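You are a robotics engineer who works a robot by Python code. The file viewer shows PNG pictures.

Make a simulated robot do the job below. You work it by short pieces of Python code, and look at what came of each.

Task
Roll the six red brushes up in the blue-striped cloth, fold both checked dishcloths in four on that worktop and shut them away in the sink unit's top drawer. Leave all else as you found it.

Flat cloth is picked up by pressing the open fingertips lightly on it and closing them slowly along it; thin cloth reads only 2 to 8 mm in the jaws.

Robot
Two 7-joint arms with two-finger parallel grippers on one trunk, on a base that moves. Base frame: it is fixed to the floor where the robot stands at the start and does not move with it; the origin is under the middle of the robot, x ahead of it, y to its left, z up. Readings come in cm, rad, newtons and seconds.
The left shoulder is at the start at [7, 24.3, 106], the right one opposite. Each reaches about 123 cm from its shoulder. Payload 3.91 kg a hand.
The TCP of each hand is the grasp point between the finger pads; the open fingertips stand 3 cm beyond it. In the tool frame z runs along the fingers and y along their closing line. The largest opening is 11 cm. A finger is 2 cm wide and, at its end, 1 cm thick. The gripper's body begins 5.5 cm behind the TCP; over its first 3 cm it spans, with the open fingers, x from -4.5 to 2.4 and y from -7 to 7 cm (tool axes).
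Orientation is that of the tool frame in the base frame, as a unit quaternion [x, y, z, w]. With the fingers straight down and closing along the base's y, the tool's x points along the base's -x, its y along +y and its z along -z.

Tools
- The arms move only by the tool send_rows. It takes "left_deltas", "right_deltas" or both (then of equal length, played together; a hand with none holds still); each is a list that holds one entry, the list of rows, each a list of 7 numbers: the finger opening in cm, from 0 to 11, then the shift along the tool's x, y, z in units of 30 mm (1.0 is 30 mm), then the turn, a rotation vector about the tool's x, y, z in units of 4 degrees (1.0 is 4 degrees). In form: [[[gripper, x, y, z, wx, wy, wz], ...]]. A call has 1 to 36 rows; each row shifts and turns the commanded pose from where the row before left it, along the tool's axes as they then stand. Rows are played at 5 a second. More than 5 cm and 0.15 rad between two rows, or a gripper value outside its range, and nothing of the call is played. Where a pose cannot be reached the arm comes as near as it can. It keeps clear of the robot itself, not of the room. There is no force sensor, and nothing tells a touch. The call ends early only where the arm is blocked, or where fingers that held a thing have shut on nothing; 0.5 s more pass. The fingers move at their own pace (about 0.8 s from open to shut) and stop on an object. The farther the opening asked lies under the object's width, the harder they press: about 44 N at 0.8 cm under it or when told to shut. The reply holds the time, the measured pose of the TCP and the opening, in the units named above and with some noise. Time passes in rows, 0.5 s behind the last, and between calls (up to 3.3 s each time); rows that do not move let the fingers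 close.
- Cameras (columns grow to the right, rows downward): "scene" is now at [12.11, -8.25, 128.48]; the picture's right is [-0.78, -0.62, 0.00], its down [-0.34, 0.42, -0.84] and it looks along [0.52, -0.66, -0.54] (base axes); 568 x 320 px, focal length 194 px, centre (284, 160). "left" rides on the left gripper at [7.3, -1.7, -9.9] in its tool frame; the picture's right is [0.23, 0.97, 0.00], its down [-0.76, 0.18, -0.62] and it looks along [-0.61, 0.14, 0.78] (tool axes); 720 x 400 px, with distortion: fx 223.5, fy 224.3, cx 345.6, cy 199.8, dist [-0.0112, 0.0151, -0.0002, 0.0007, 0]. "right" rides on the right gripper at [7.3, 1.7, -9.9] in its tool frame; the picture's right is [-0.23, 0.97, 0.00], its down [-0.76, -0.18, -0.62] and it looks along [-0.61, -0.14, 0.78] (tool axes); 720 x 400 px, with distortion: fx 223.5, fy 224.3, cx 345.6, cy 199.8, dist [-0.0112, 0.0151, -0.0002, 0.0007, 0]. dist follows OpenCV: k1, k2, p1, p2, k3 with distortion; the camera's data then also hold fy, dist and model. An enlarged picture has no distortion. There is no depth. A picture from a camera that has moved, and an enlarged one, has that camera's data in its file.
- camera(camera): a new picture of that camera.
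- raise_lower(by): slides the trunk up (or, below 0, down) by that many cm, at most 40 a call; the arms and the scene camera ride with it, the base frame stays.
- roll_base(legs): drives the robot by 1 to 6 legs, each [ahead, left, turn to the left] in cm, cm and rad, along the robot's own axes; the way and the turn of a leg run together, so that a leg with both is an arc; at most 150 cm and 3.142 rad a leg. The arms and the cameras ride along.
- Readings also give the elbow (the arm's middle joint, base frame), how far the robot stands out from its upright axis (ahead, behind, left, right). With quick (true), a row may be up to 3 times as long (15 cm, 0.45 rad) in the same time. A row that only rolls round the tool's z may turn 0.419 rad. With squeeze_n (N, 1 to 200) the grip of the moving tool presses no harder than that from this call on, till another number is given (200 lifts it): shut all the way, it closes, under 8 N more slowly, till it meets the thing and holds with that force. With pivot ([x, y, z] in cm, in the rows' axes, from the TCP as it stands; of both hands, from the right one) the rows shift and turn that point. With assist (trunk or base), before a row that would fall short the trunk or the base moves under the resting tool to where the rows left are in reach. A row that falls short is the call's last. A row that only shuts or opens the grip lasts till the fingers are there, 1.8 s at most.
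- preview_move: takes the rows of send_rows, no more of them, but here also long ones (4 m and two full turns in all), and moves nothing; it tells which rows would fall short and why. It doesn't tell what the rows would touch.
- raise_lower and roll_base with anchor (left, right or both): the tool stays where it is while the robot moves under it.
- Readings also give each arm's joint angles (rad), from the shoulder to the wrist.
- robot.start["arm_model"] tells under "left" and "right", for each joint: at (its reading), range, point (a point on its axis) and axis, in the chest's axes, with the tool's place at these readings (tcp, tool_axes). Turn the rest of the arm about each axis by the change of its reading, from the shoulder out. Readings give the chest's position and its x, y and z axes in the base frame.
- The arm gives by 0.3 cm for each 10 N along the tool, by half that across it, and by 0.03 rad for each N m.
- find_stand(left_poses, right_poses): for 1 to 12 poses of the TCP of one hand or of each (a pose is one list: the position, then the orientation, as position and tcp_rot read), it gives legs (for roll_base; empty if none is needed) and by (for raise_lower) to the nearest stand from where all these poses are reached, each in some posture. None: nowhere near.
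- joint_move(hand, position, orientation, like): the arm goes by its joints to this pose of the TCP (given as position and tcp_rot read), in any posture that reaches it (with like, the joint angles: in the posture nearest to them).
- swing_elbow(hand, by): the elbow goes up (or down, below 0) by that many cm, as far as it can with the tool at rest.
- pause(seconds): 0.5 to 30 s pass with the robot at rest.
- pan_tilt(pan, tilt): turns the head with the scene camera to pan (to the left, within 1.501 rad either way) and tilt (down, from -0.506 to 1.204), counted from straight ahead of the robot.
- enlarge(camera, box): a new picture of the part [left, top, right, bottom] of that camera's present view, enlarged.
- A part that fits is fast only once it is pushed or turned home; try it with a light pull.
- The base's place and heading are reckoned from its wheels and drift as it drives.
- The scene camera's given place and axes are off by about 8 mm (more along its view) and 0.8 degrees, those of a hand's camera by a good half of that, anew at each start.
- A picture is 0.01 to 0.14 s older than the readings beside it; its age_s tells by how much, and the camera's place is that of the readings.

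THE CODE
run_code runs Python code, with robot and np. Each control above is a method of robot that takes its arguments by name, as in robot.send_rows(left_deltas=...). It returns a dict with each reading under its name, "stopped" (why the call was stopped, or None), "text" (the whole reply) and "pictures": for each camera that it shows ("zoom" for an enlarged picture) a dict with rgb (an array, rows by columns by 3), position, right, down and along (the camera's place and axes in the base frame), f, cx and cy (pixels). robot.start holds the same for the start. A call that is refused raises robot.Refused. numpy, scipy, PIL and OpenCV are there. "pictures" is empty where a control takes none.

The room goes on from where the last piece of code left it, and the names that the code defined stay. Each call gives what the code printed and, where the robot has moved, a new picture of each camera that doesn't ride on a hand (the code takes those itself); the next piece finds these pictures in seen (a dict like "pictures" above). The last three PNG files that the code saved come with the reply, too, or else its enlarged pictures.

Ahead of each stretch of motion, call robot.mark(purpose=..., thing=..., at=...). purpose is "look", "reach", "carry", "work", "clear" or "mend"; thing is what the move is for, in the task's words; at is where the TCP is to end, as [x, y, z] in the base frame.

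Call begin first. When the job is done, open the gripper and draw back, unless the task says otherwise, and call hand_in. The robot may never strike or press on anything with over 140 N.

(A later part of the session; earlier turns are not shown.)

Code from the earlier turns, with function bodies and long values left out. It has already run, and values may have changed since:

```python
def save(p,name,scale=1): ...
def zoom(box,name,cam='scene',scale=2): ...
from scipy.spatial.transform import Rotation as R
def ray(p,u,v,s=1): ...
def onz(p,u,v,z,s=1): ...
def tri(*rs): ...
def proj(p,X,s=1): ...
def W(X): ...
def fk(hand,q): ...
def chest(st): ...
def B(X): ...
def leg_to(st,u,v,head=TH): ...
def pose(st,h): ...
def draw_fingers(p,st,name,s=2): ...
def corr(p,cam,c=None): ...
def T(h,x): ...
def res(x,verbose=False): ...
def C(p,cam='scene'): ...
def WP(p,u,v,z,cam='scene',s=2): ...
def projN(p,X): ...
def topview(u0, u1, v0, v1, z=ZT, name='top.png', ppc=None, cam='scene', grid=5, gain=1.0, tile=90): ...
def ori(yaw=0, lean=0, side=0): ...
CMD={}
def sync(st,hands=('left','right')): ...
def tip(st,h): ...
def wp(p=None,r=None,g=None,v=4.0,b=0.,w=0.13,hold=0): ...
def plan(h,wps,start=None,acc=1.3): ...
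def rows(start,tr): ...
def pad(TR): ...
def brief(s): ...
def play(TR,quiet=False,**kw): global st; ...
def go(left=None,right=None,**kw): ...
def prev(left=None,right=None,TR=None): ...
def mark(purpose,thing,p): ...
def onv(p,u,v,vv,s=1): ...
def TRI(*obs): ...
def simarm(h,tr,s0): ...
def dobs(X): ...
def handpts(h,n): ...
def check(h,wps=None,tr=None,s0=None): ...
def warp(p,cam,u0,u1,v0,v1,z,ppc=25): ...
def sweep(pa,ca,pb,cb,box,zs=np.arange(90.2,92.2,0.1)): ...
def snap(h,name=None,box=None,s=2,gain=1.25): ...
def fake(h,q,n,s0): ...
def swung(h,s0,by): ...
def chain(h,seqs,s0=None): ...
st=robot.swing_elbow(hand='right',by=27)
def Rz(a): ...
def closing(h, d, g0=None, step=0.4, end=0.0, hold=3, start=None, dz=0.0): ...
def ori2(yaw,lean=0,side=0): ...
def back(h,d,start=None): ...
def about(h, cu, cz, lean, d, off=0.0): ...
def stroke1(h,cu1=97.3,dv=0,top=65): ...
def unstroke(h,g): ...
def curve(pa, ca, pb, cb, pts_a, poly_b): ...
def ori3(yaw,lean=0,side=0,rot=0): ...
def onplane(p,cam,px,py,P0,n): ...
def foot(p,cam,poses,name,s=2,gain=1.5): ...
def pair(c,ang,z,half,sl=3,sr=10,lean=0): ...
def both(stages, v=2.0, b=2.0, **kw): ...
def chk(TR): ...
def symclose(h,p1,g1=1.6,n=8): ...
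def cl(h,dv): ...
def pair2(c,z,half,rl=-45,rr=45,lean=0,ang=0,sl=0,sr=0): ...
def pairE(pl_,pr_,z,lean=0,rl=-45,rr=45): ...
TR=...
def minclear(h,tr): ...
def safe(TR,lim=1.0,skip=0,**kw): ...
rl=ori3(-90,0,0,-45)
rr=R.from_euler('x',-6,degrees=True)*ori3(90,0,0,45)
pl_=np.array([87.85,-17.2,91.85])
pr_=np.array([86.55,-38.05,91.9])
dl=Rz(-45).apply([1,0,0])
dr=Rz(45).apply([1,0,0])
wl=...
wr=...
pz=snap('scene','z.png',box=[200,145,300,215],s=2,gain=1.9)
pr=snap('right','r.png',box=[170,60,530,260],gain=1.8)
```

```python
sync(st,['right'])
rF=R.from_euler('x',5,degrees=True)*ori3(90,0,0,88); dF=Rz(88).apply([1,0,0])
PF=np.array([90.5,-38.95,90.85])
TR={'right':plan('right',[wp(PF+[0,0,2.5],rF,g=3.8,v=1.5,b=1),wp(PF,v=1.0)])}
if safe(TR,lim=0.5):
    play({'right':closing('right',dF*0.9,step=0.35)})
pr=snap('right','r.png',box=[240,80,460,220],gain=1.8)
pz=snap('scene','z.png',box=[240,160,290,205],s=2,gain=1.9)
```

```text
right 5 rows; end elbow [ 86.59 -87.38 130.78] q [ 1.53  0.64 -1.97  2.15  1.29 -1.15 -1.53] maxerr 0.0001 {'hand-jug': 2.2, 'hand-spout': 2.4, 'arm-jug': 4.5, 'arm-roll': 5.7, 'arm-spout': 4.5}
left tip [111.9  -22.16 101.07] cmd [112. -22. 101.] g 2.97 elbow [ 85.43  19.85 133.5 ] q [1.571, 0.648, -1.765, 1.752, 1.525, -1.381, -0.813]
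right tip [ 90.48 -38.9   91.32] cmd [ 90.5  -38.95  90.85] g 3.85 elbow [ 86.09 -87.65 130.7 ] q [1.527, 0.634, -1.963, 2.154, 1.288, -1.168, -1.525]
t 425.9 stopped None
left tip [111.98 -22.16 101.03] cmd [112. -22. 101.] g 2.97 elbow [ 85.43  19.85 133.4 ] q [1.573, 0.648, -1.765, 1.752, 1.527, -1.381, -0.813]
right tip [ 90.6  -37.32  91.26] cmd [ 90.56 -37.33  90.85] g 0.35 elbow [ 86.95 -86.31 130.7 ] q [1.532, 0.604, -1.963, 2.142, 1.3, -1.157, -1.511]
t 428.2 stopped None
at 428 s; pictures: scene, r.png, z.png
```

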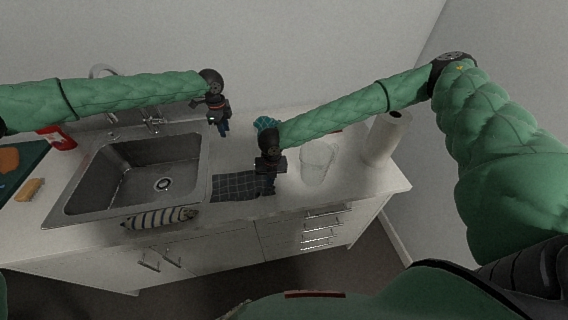

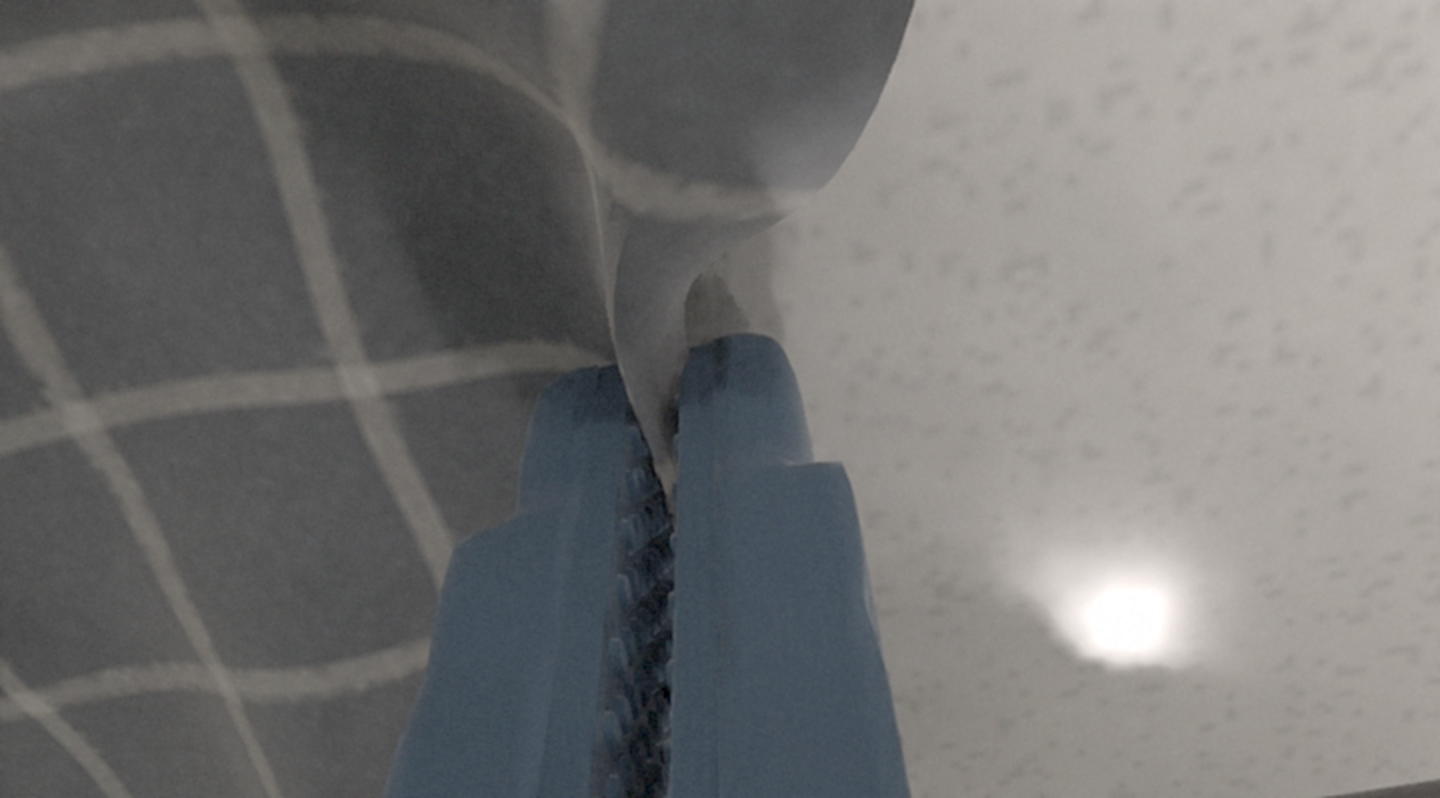

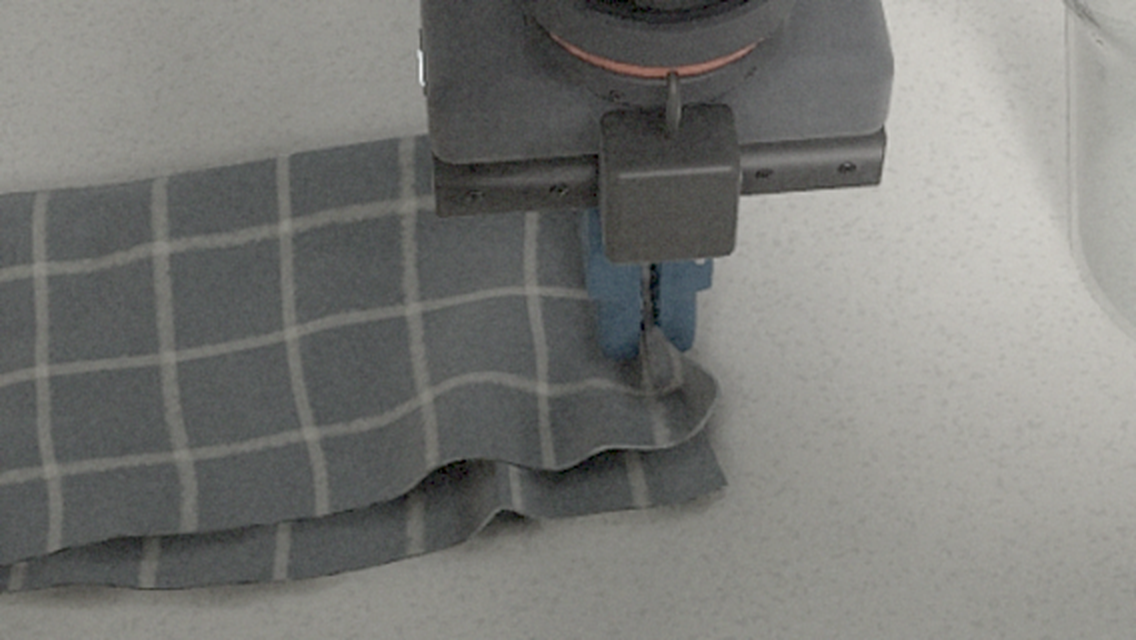

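```python
def oS(side,rot=88): return Rz(rot-90)*R.from_euler('x',-side,degrees=True)*ori3(90,0,0,90)
wr=[wp([90.7,-36.2,94.8],oS(2),v=1.3,b=2),wp([91.0,-32.5,98.6],oS(12),v=1.5,b=2),wp([91.3,-27.5,99.8],oS(24),v=1.5)]
mark('work','grey checked dishcloth',[91.9,-18.4,92.5])
full=wr+[wp([91.6,-22.5,98.2],oS(35)),wp([91.9,-18.4,93],oS(45))]
check('right',full)
safe({'right':plan('right',wr)})
pr=snap('right','r.png',box=[170,40,530,260],gain=1.8)
pz=snap('scene','z.png',box=[200,145,300,215],s=2,gain=1.9)
```

```text
right 20 rows; end elbow [ 93.89 -46.31 133.29] q [ 1.59 -0.15 -2.07  1.55  1.72 -1.84 -1.42] maxerr 0.0001 {'hand-jug': 4.5, 'hand-spout': 4.5, 'arm-jug': 6.3, 'arm-roll': 6.9, 'arm-spout': 6.3}
right 12 rows; end elbow [ 94.59 -64.67 138.8 ] q [ 1.69  0.19 -1.95  1.93  1.63 -1.61 -1.39] maxerr 0.0001 {'hand-jug': 4.5, 'hand-spout': 4.5, 'arm-jug': 6.3, 'arm-roll': 6.9, 'arm-spout': 6.3}
left tip [111.97 -22.12 101.03] cmd [112. -22. 101.] g 2.97 elbow [ 85.47  19.76 133.4 ] q [1.574, 0.646, -1.765, 1.756, 1.527, -1.382, -0.81]
right tip [ 91.29 -27.43  99.82] cmd [ 91.3 -27.5  99.8] g 0.4 elbow [ 94.06 -65.16 138.9 ] q [1.689, 0.19, -1.95, 1.934, 1.625, -1.609, -1.386]
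t 431.2 stopped None
at 431 s; pictures: scene, r.png, z.png
```

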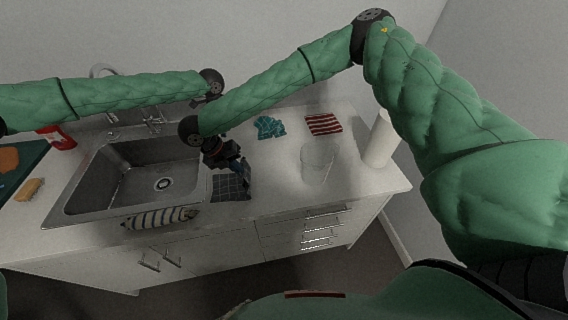

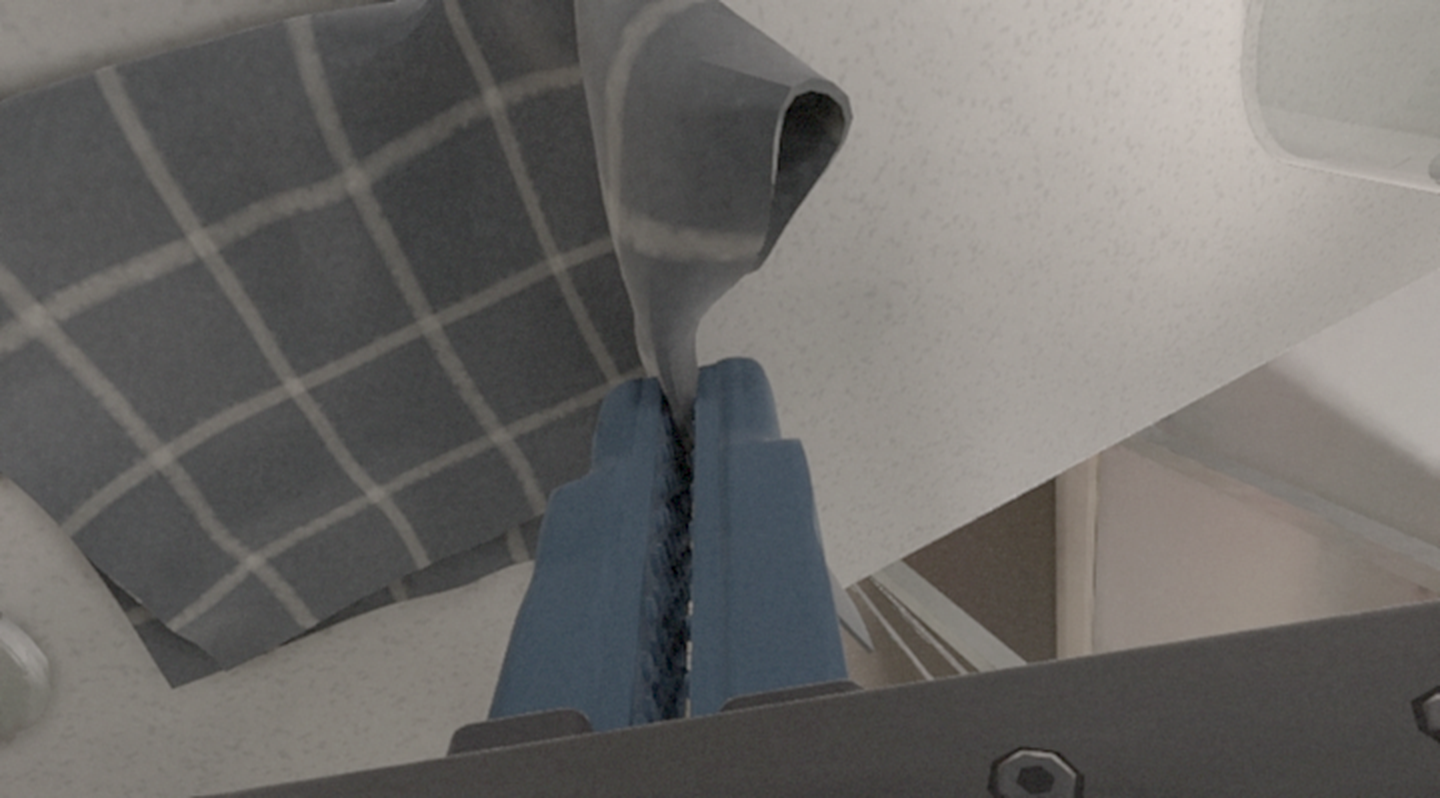

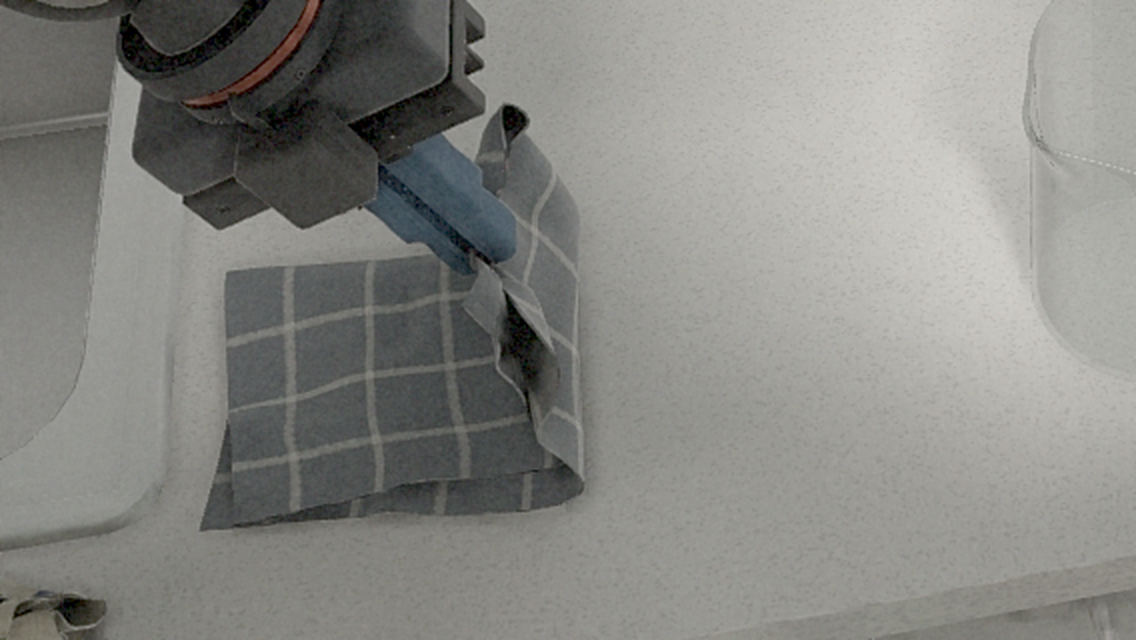

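```python
wr=[wp([91.6,-22.8,98.3],oS(35,87),v=1.4,b=2),wp([91.8,-19.3,95.2],oS(44,86),v=1.3,b=1.5),wp([91.9,-18.3,92.9],oS(48,86),v=1.0)]
safe({'right':plan('right',wr)})
pr=snap('right','r.png',box=[170,40,530,260],gain=1.8)
pz=snap('scene','z.png',box=[200,155,270,210],s=2,gain=1.9)
```

```text
right 11 rows; end elbow [ 93.81 -45.18 132.81] q [ 1.59 -0.17 -2.08  1.52  1.75 -1.88 -1.4 ] maxerr 0.0001 {}
left tip [111.97 -22.08 101.01] cmd [112. -22. 101.] g 2.97 elbow [ 85.51  19.67 133.5 ] q [1.574, 0.642, -1.765, 1.754, 1.525, -1.384, -0.808]
right tip [ 91.93 -18.15  92.88] cmd [ 91.9 -18.3  92.9] g 0.37 elbow [ 92.87 -44.86 134.8 ] q [1.623, -0.194, -2.129, 1.522, 1.794, -1.829, -1.405]
t 434.0 stopped None
at 434 s; pictures: scene, r.png, z.png
```

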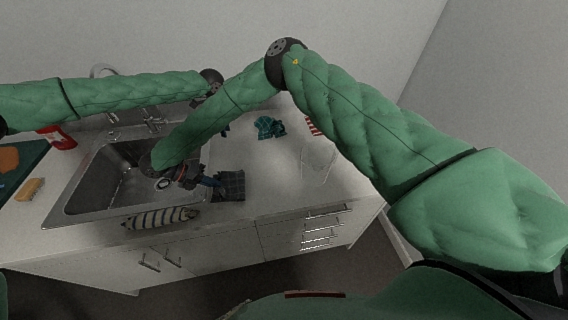

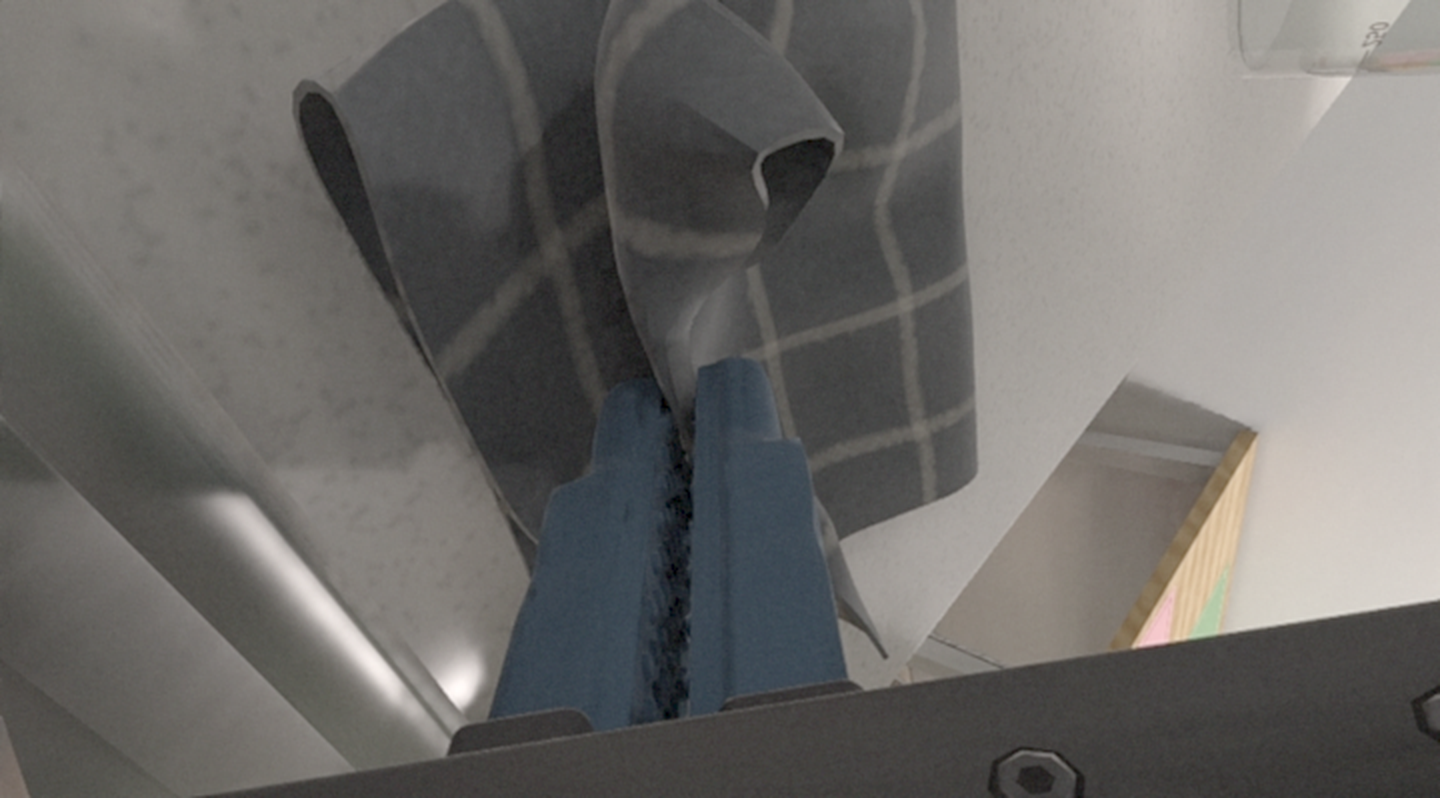

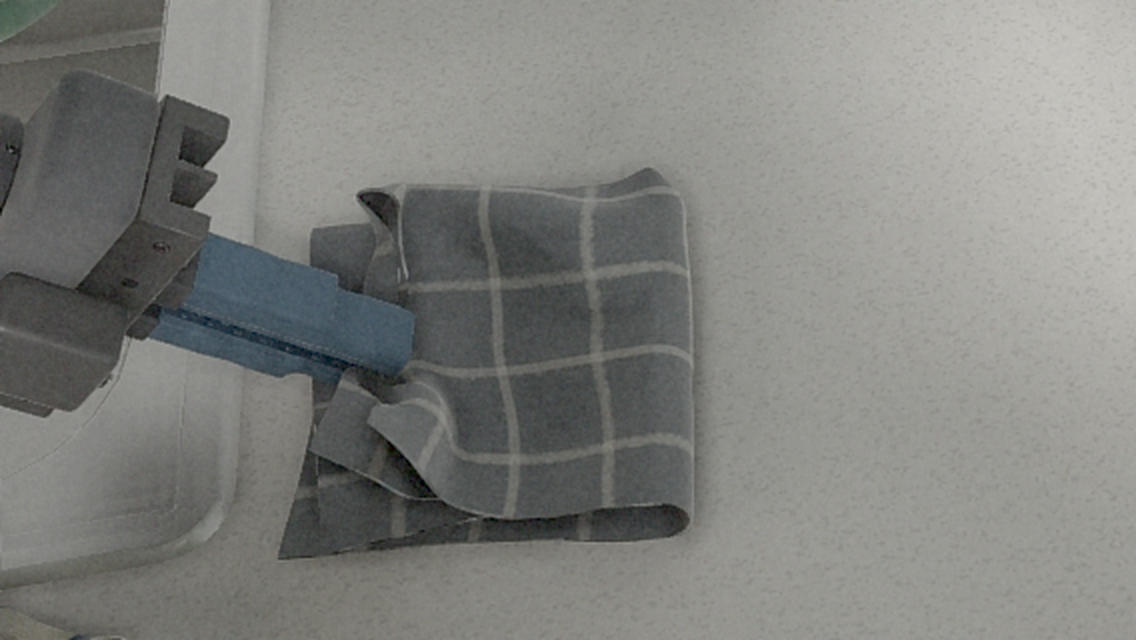

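```python
c=CMD['right']; yax=c['r'].apply([0,1,0]); up=yax if yax[2]>0 else -yax; zax=c['r'].apply([0,0,1])
p0=c['p']+[0,0.3,-0.2]
wr=[wp(p0+up*0.6,g=1.5,v=0.4),wp(p0+up*1.4,g=3.0,v=0.5),wp(p0+up*1.9,g=4.0,v=0.4,hold=1),wp(p0+up*1.9+[0,4.0,1.6],v=1.0,b=1.5),wp([92,-13.5,101],oS(25,86),v=2)]
mark('clear','grey checked dishcloth',[92,-13.5,101])
safe({'right':plan('right',wr)})
pr=snap('right','r.png',box=[200,40,560,260],gain=1.8)
pz=snap('scene','z.png',box=[200,155,270,210],s=2,gain=1.9)
```

```text
right 16 rows; end elbow [ 94.6  -50.49 139.59] q [ 1.7  -0.06 -1.93  1.68  1.75 -1.62 -1.38] maxerr 0.0001 {}
left tip [111.97 -22.08 101.01] cmd [112. -22. 101.] g 2.97 elbow [ 85.51  19.67 133.5 ] q [1.574, 0.644, -1.765, 1.756, 1.525, -1.384, -0.808]
right tip [ 92.03 -13.53 101.02] cmd [ 92.  -13.5 101. ] g 3.98 elbow [ 93.87 -51.16 140.1 ] q [1.709, -0.07, -1.936, 1.674, 1.754, -1.614, -1.381]
t 438.2 stopped None
at 438 s; pictures: scene, r.png, z.png
```

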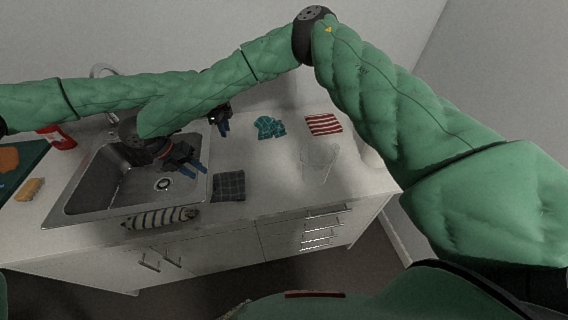

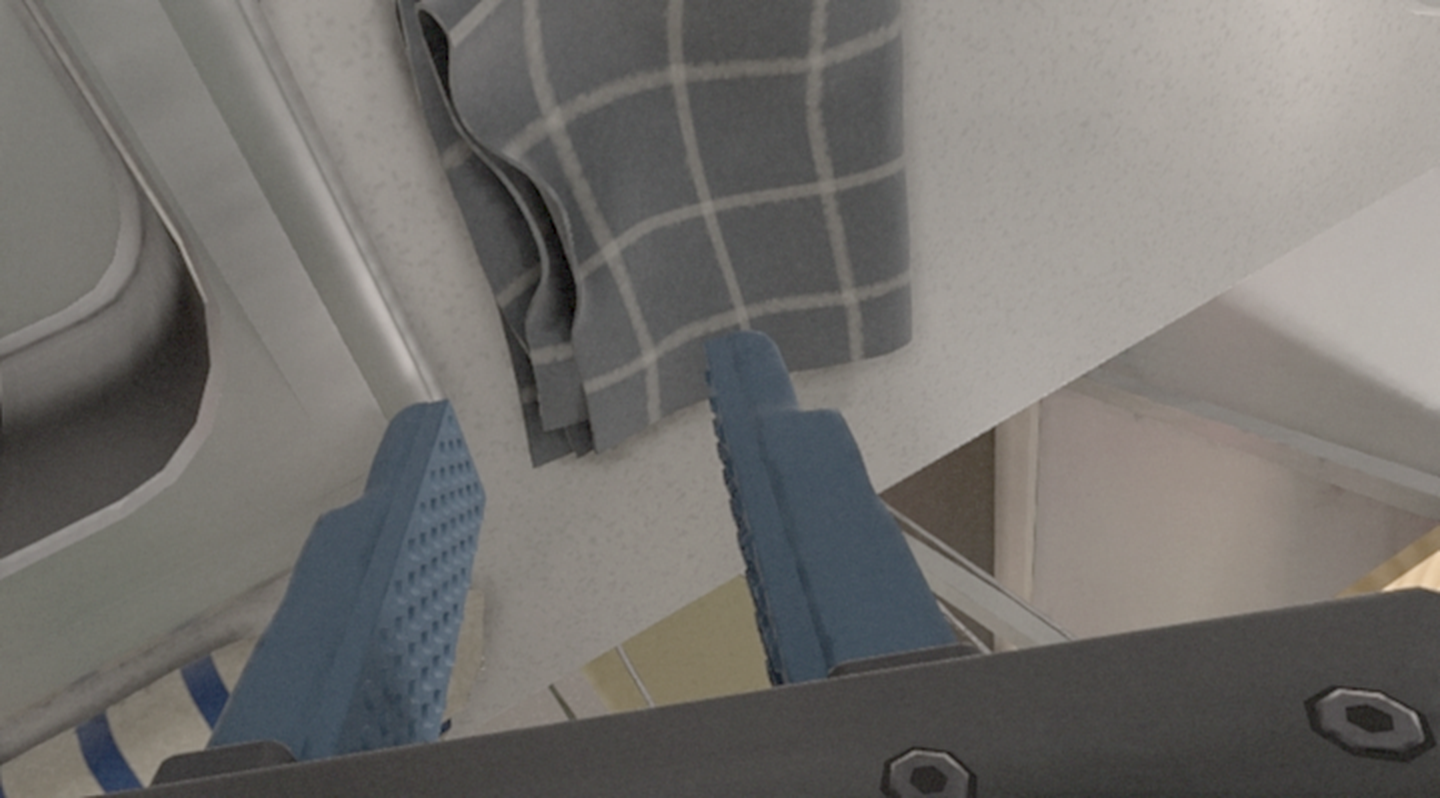

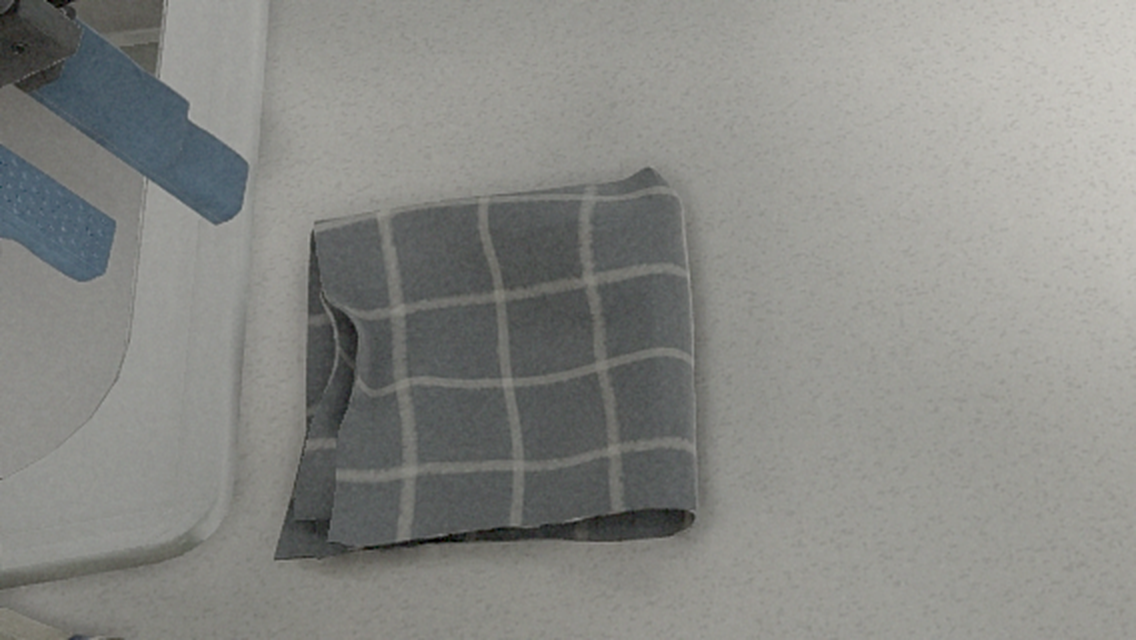

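```python
pz=snap('scene','z.png',box=[250,112,292,143],s=2,gain=1.5)
pl=snap('left','l.png',gain=1.6)
```

```text
at 438 s; pictures: z.png, l.png
```

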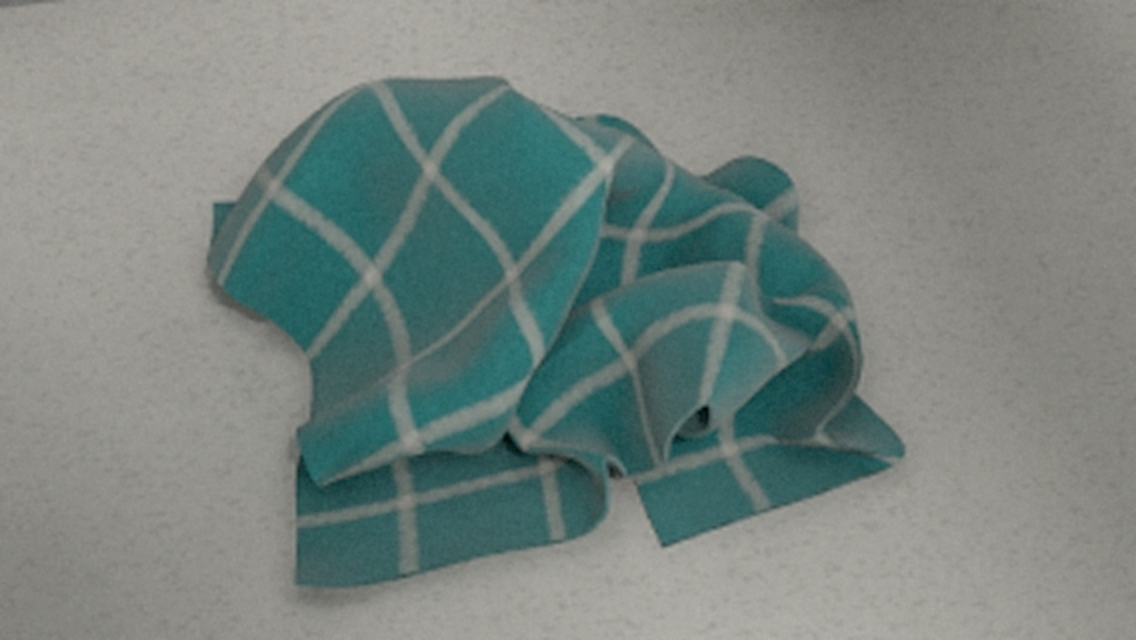

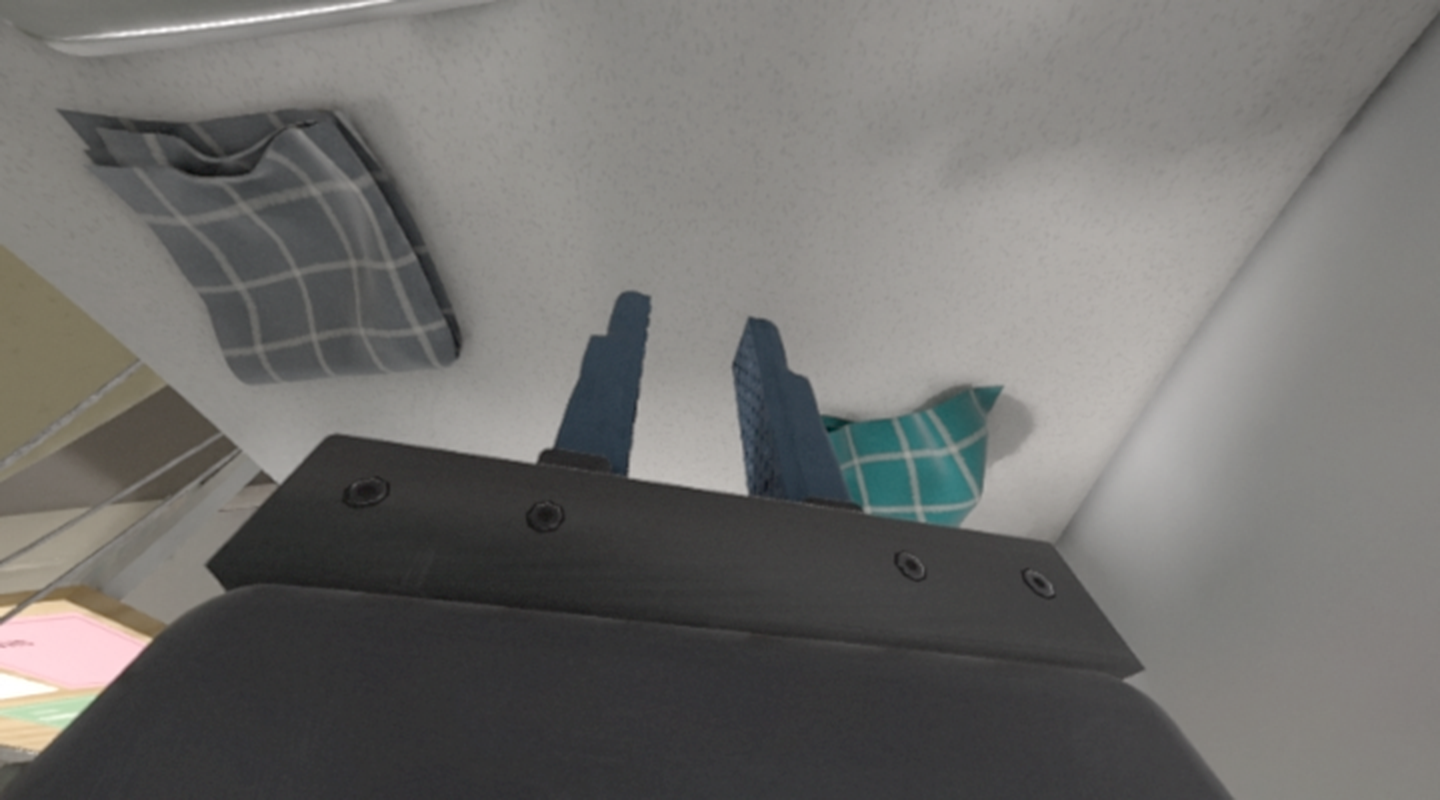

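```python
wl=[wp(hold=6),wp([113.6,-31.5,96.5],ori3(-90,0,0,-47),g=3.0,v=2)]
wr=[wp([100,-33,104],ori3(90,0,8,45),b=8,w=0.14),wp([110.5,-50,103],ori3(90,0,0,-10),g=3.0,w=0.14)]
TR={'left':plan('left',wl),'right':plan('right',wr)}
n=max(map(len,TR.values())); print([float(round(np.linalg.norm((TR['left'][min(i,len(TR['left'])-1)]['p']-TR['right'][min(i,len(TR['right'])-1)]['p'])[:2]),1)) for i in range(n)])
mark('reach','teal checked dishcloth',[117.5,-35.7,91])
safe(TR)
pz=snap('scene','z.png',box=[250,112,292,143],s=2,gain=1.5)
pl=snap('left','l.png',box=[290,110,510,240],gain=1.7)
pr=snap('right','r.png',box=[160,110,420,270],gain=1.5)
```

```text
[20.8, 19.3, 17.4, 16.0, 15.3, 15.3, 15.6, 15.5, 15.3, 15.3, 15.3, 15.7, 16.7, 18.0, 18.8]
left 13 rows; end elbow [ 90.54  12.18 130.32] q [ 1.52  0.47 -1.78  1.63  1.51 -1.35 -1.22] maxerr 0.0001 {}
right 15 rows; end elbow [ 84.29 -89.93 140.4 ] q [ 1.75  0.71 -1.96  1.82  1.64 -1.26 -0.31] maxerr 0.0001 {}
left tip [113.58 -31.47  96.5 ] cmd [113.6 -31.5  96.5] g 2.97 elbow [ 89.67  11.76 130.5 ] q [1.517, 0.476, -1.768, 1.634, 1.499, -1.354, -1.22]
right tip [110.38 -49.98 103.04] cmd [110.5 -50.  103. ] g 2.97 elbow [ 83.74 -90.58 140.4 ] q [1.751, 0.7, -1.962, 1.824, 1.63, -1.271, -0.297]
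t 442.3 stopped None
at 442 s; pictures: scene, z.png, l.png, r.png
```

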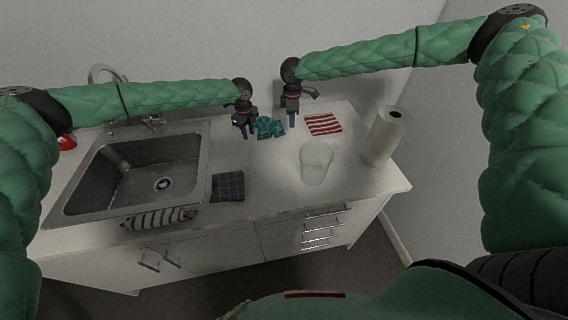

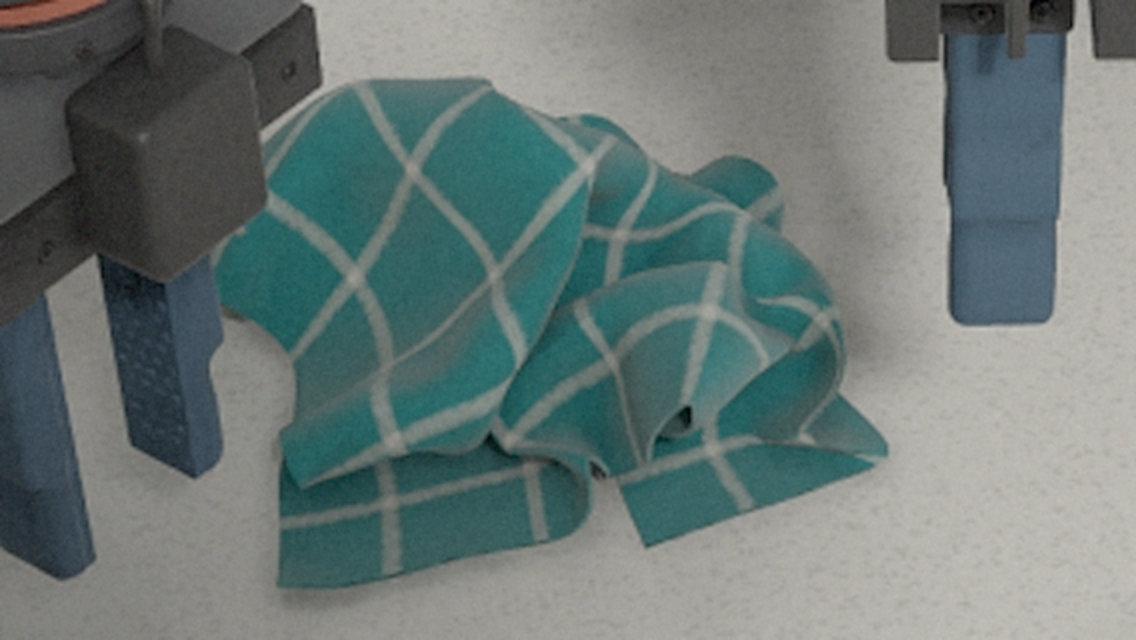

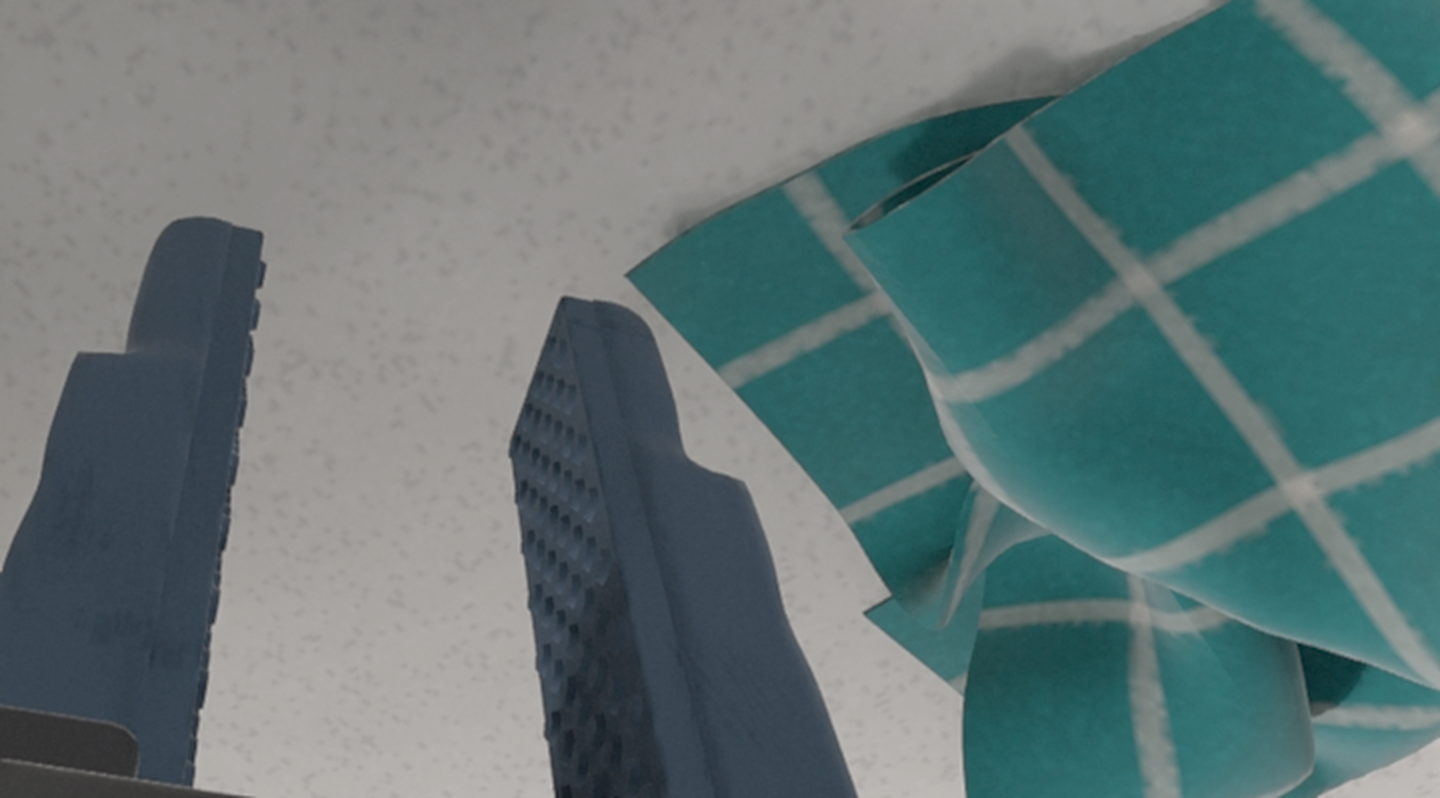

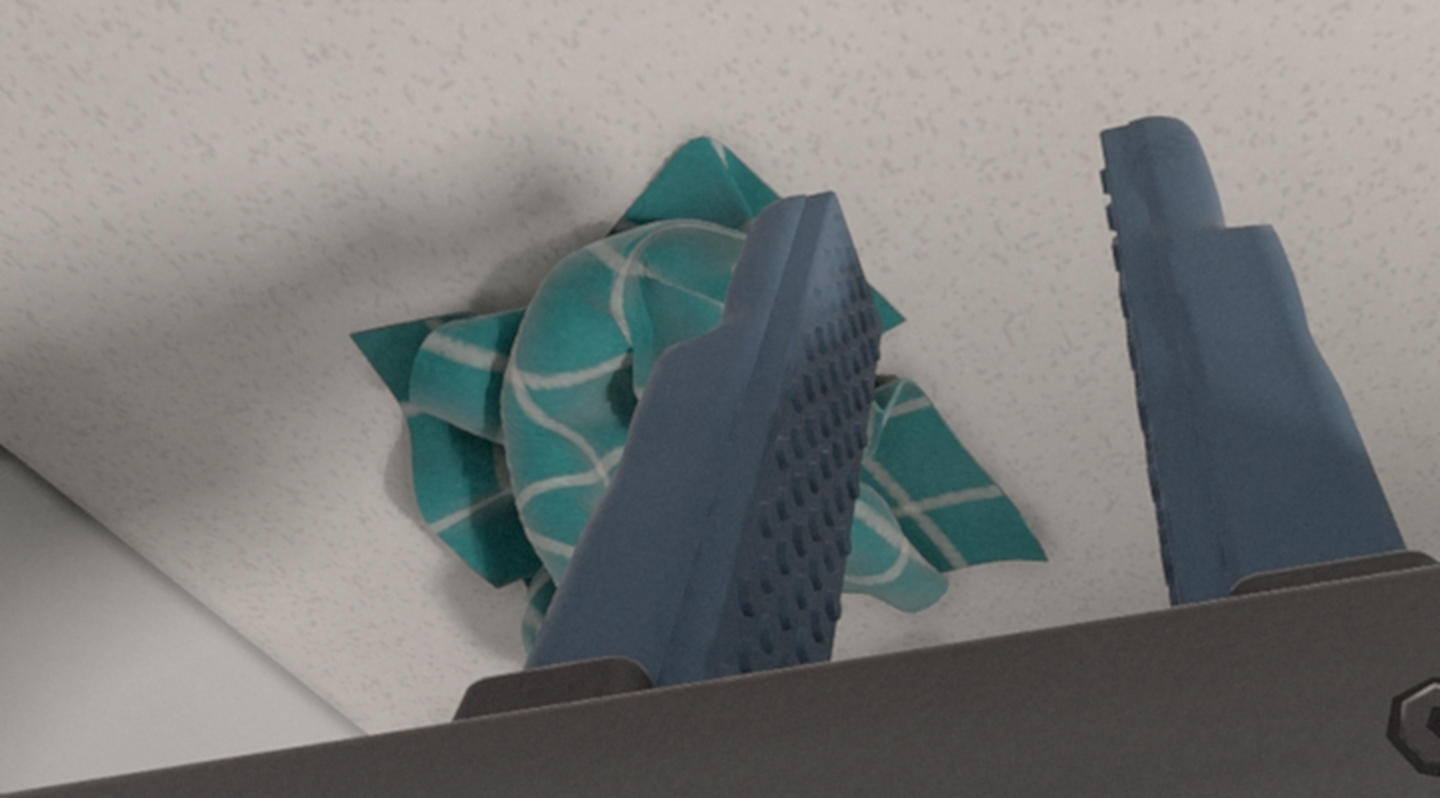

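```python
for nm,a,b in (('A',(277,587),(625,274)),('An',(392,572),(727,380)),('Al',(280,522),(798,180)),('X',(387,504),(882,302)),('loop tip',(302,487),(845,236)),('loop x',(393,443),(940,385)),('B',(646,548),(864,612))):
    print(nm,TRI(('scene',pz,*a),('left',pl,*b)))
print('B',TRI(('scene',pz,646,548),('right',pr,905,320)),'fold',TRI(('scene',pz,887,455),('right',pr,705,138)),'C',np.round(WP(pr,350,335,91.2,'right'),1))
```

```text
A (array([115.25, -34.59,  91.82]), [0.04, 0.04])
An (array([115.68, -37.23,  91.42]), [0.04, 0.04])
Al (array([117.83, -34.84,  91.44]), [0.03, 0.03])
X (array([118.12, -37.35,  91.31]), [0.02, 0.02])
loop tip (array([118.02, -35.47,  92.27]), [0.04, 0.04])
loop x (array([118.22, -37.71,  93.12]), [0.09, 0.09])
B (array([115.67, -43.1 ,  91.13]), [0.02, 0.02])
B (array([115.76, -43.05,  91.1 ]), [0.07, 0.07]) fold (array([117.72, -49.12,  91.22]), [0.06, 0.06]) C [128.8 -48.2  91.2]
at 442 s; pictures: none, as the robot has not moved
```

```python
sync(st,['left'])
ang=-52; dA=Rz(ang).apply([1,0,0]); rA=ori3(-90,0,0,ang)
PA=np.array([115.25,-34.59,90.88])+1.15*dA
wl=[wp(PA+[-0.9,0.1,2.4],rA,g=2.9,v=1.6,b=1),wp(PA+[-0.1,0,0.9],v=0.9,b=0.4),wp(PA,v=0.6)]
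if safe({'left':plan('left',wl)}):
    play({'left':closing('left',dA*0.6)})
pl=snap('left','l.png',box=[260,100,480,240],gain=1.7)
```

```text
left 8 rows; end elbow [ 92.     6.92 126.96] q [ 1.46  0.38 -1.79  1.5   1.48 -1.31 -1.34] maxerr 0.0001 {}
left tip [115.95 -35.52  91.2 ] cmd [115.96 -35.5   90.88] g 2.97 elbow [ 91.26   6.9  127.31] q [1.452, 0.38, -1.78, 1.503, 1.463, -1.3, -1.337]
right tip [110.32 -50.   103.08] cmd [110.5 -50.  103. ] g 2.97 elbow [ 83.83 -90.54 140.5 ] q [1.749, 0.698, -1.963, 1.824, 1.628, -1.269, -0.297]
t 444.2 stopped None
left tip [116.54 -36.15  91.21] cmd [116.46 -36.13  90.88] g 0.18 elbow [ 91.51   6.03 127.5 ] q [1.461, 0.363, -1.791, 1.48, 1.478, -1.299, -1.344]
right tip [110.41 -49.97 103.03] cmd [110.5 -50.  103. ] g 2.97 elbow [ 83.83 -90.54 140.4 ] q [1.749, 0.698, -1.962, 1.822, 1.63, -1.271, -0.298]
t 447.0 stopped None
at 447 s; pictures: scene, l.png
```

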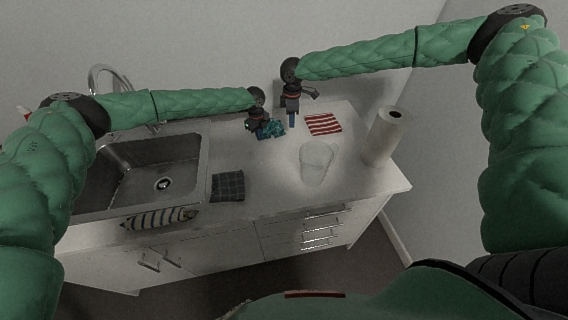

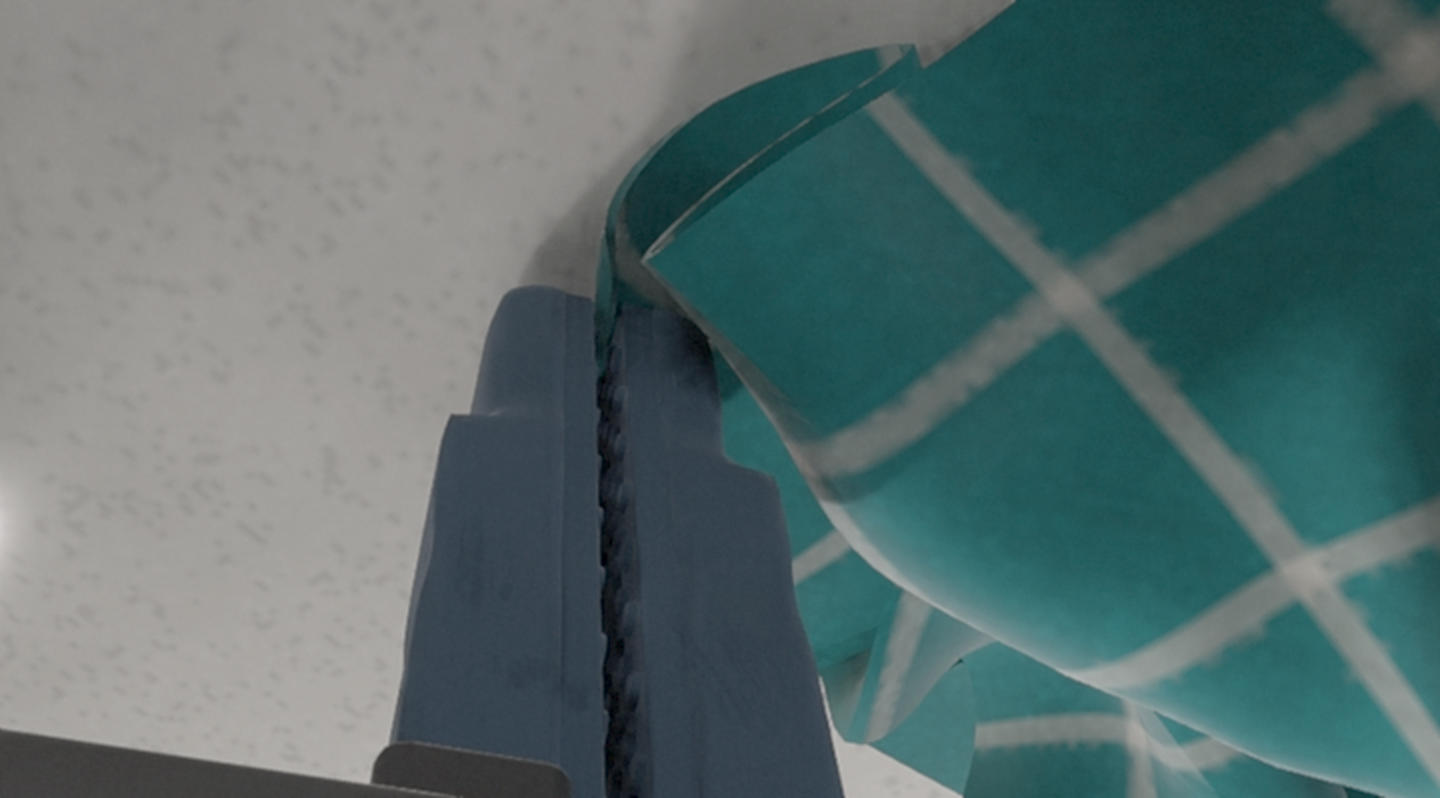

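```python
wl=[wp([115.3,-35.0,92.2],v=1.0,b=0.8),wp([113.5,-25.0,92.8],ori3(-90,0,0,-50),v=1.6)]
wr=[wp(hold=4),wp([112.5,-44.5,98.0],ori3(90,0,0,-15),v=1.6)]
mark('work','teal checked dishcloth',[113.5,-25,92.8])
safe({'left':plan('left',wl),'right':plan('right',wr)})
pz=snap('scene','z.png',box=[235,112,290,150],s=2,gain=1.5)
pr=snap('right','r.png',box=[200,110,440,250],gain=1.5)
```

```text
left 9 rows; end elbow [ 87.95  16.48 129.02] q [ 1.49  0.57 -1.8   1.65  1.47 -1.3  -1.34] maxerr 0.0001 {}
right 10 rows; end elbow [ 88.2  -84.89 137.61] q [ 1.68  0.58 -1.97  1.72  1.61 -1.22 -0.19] maxerr 0.0001 {}
left tip [113.59 -25.01  92.76] cmd [113.5 -25.   92.8] g 0.18 elbow [ 87.34  16.32 129.3 ] q [1.487, 0.569, -1.801, 1.66, 1.459, -1.297, -1.335]
right tip [112.47 -44.44  97.98] cmd [112.5 -44.5  98. ] g 2.97 elbow [ 87.56 -85.19 137.8 ] q [1.679, 0.581, -1.969, 1.724, 1.607, -1.225, -0.182]
t 450.1 stopped None
at 450 s; pictures: scene, z.png, r.png
```

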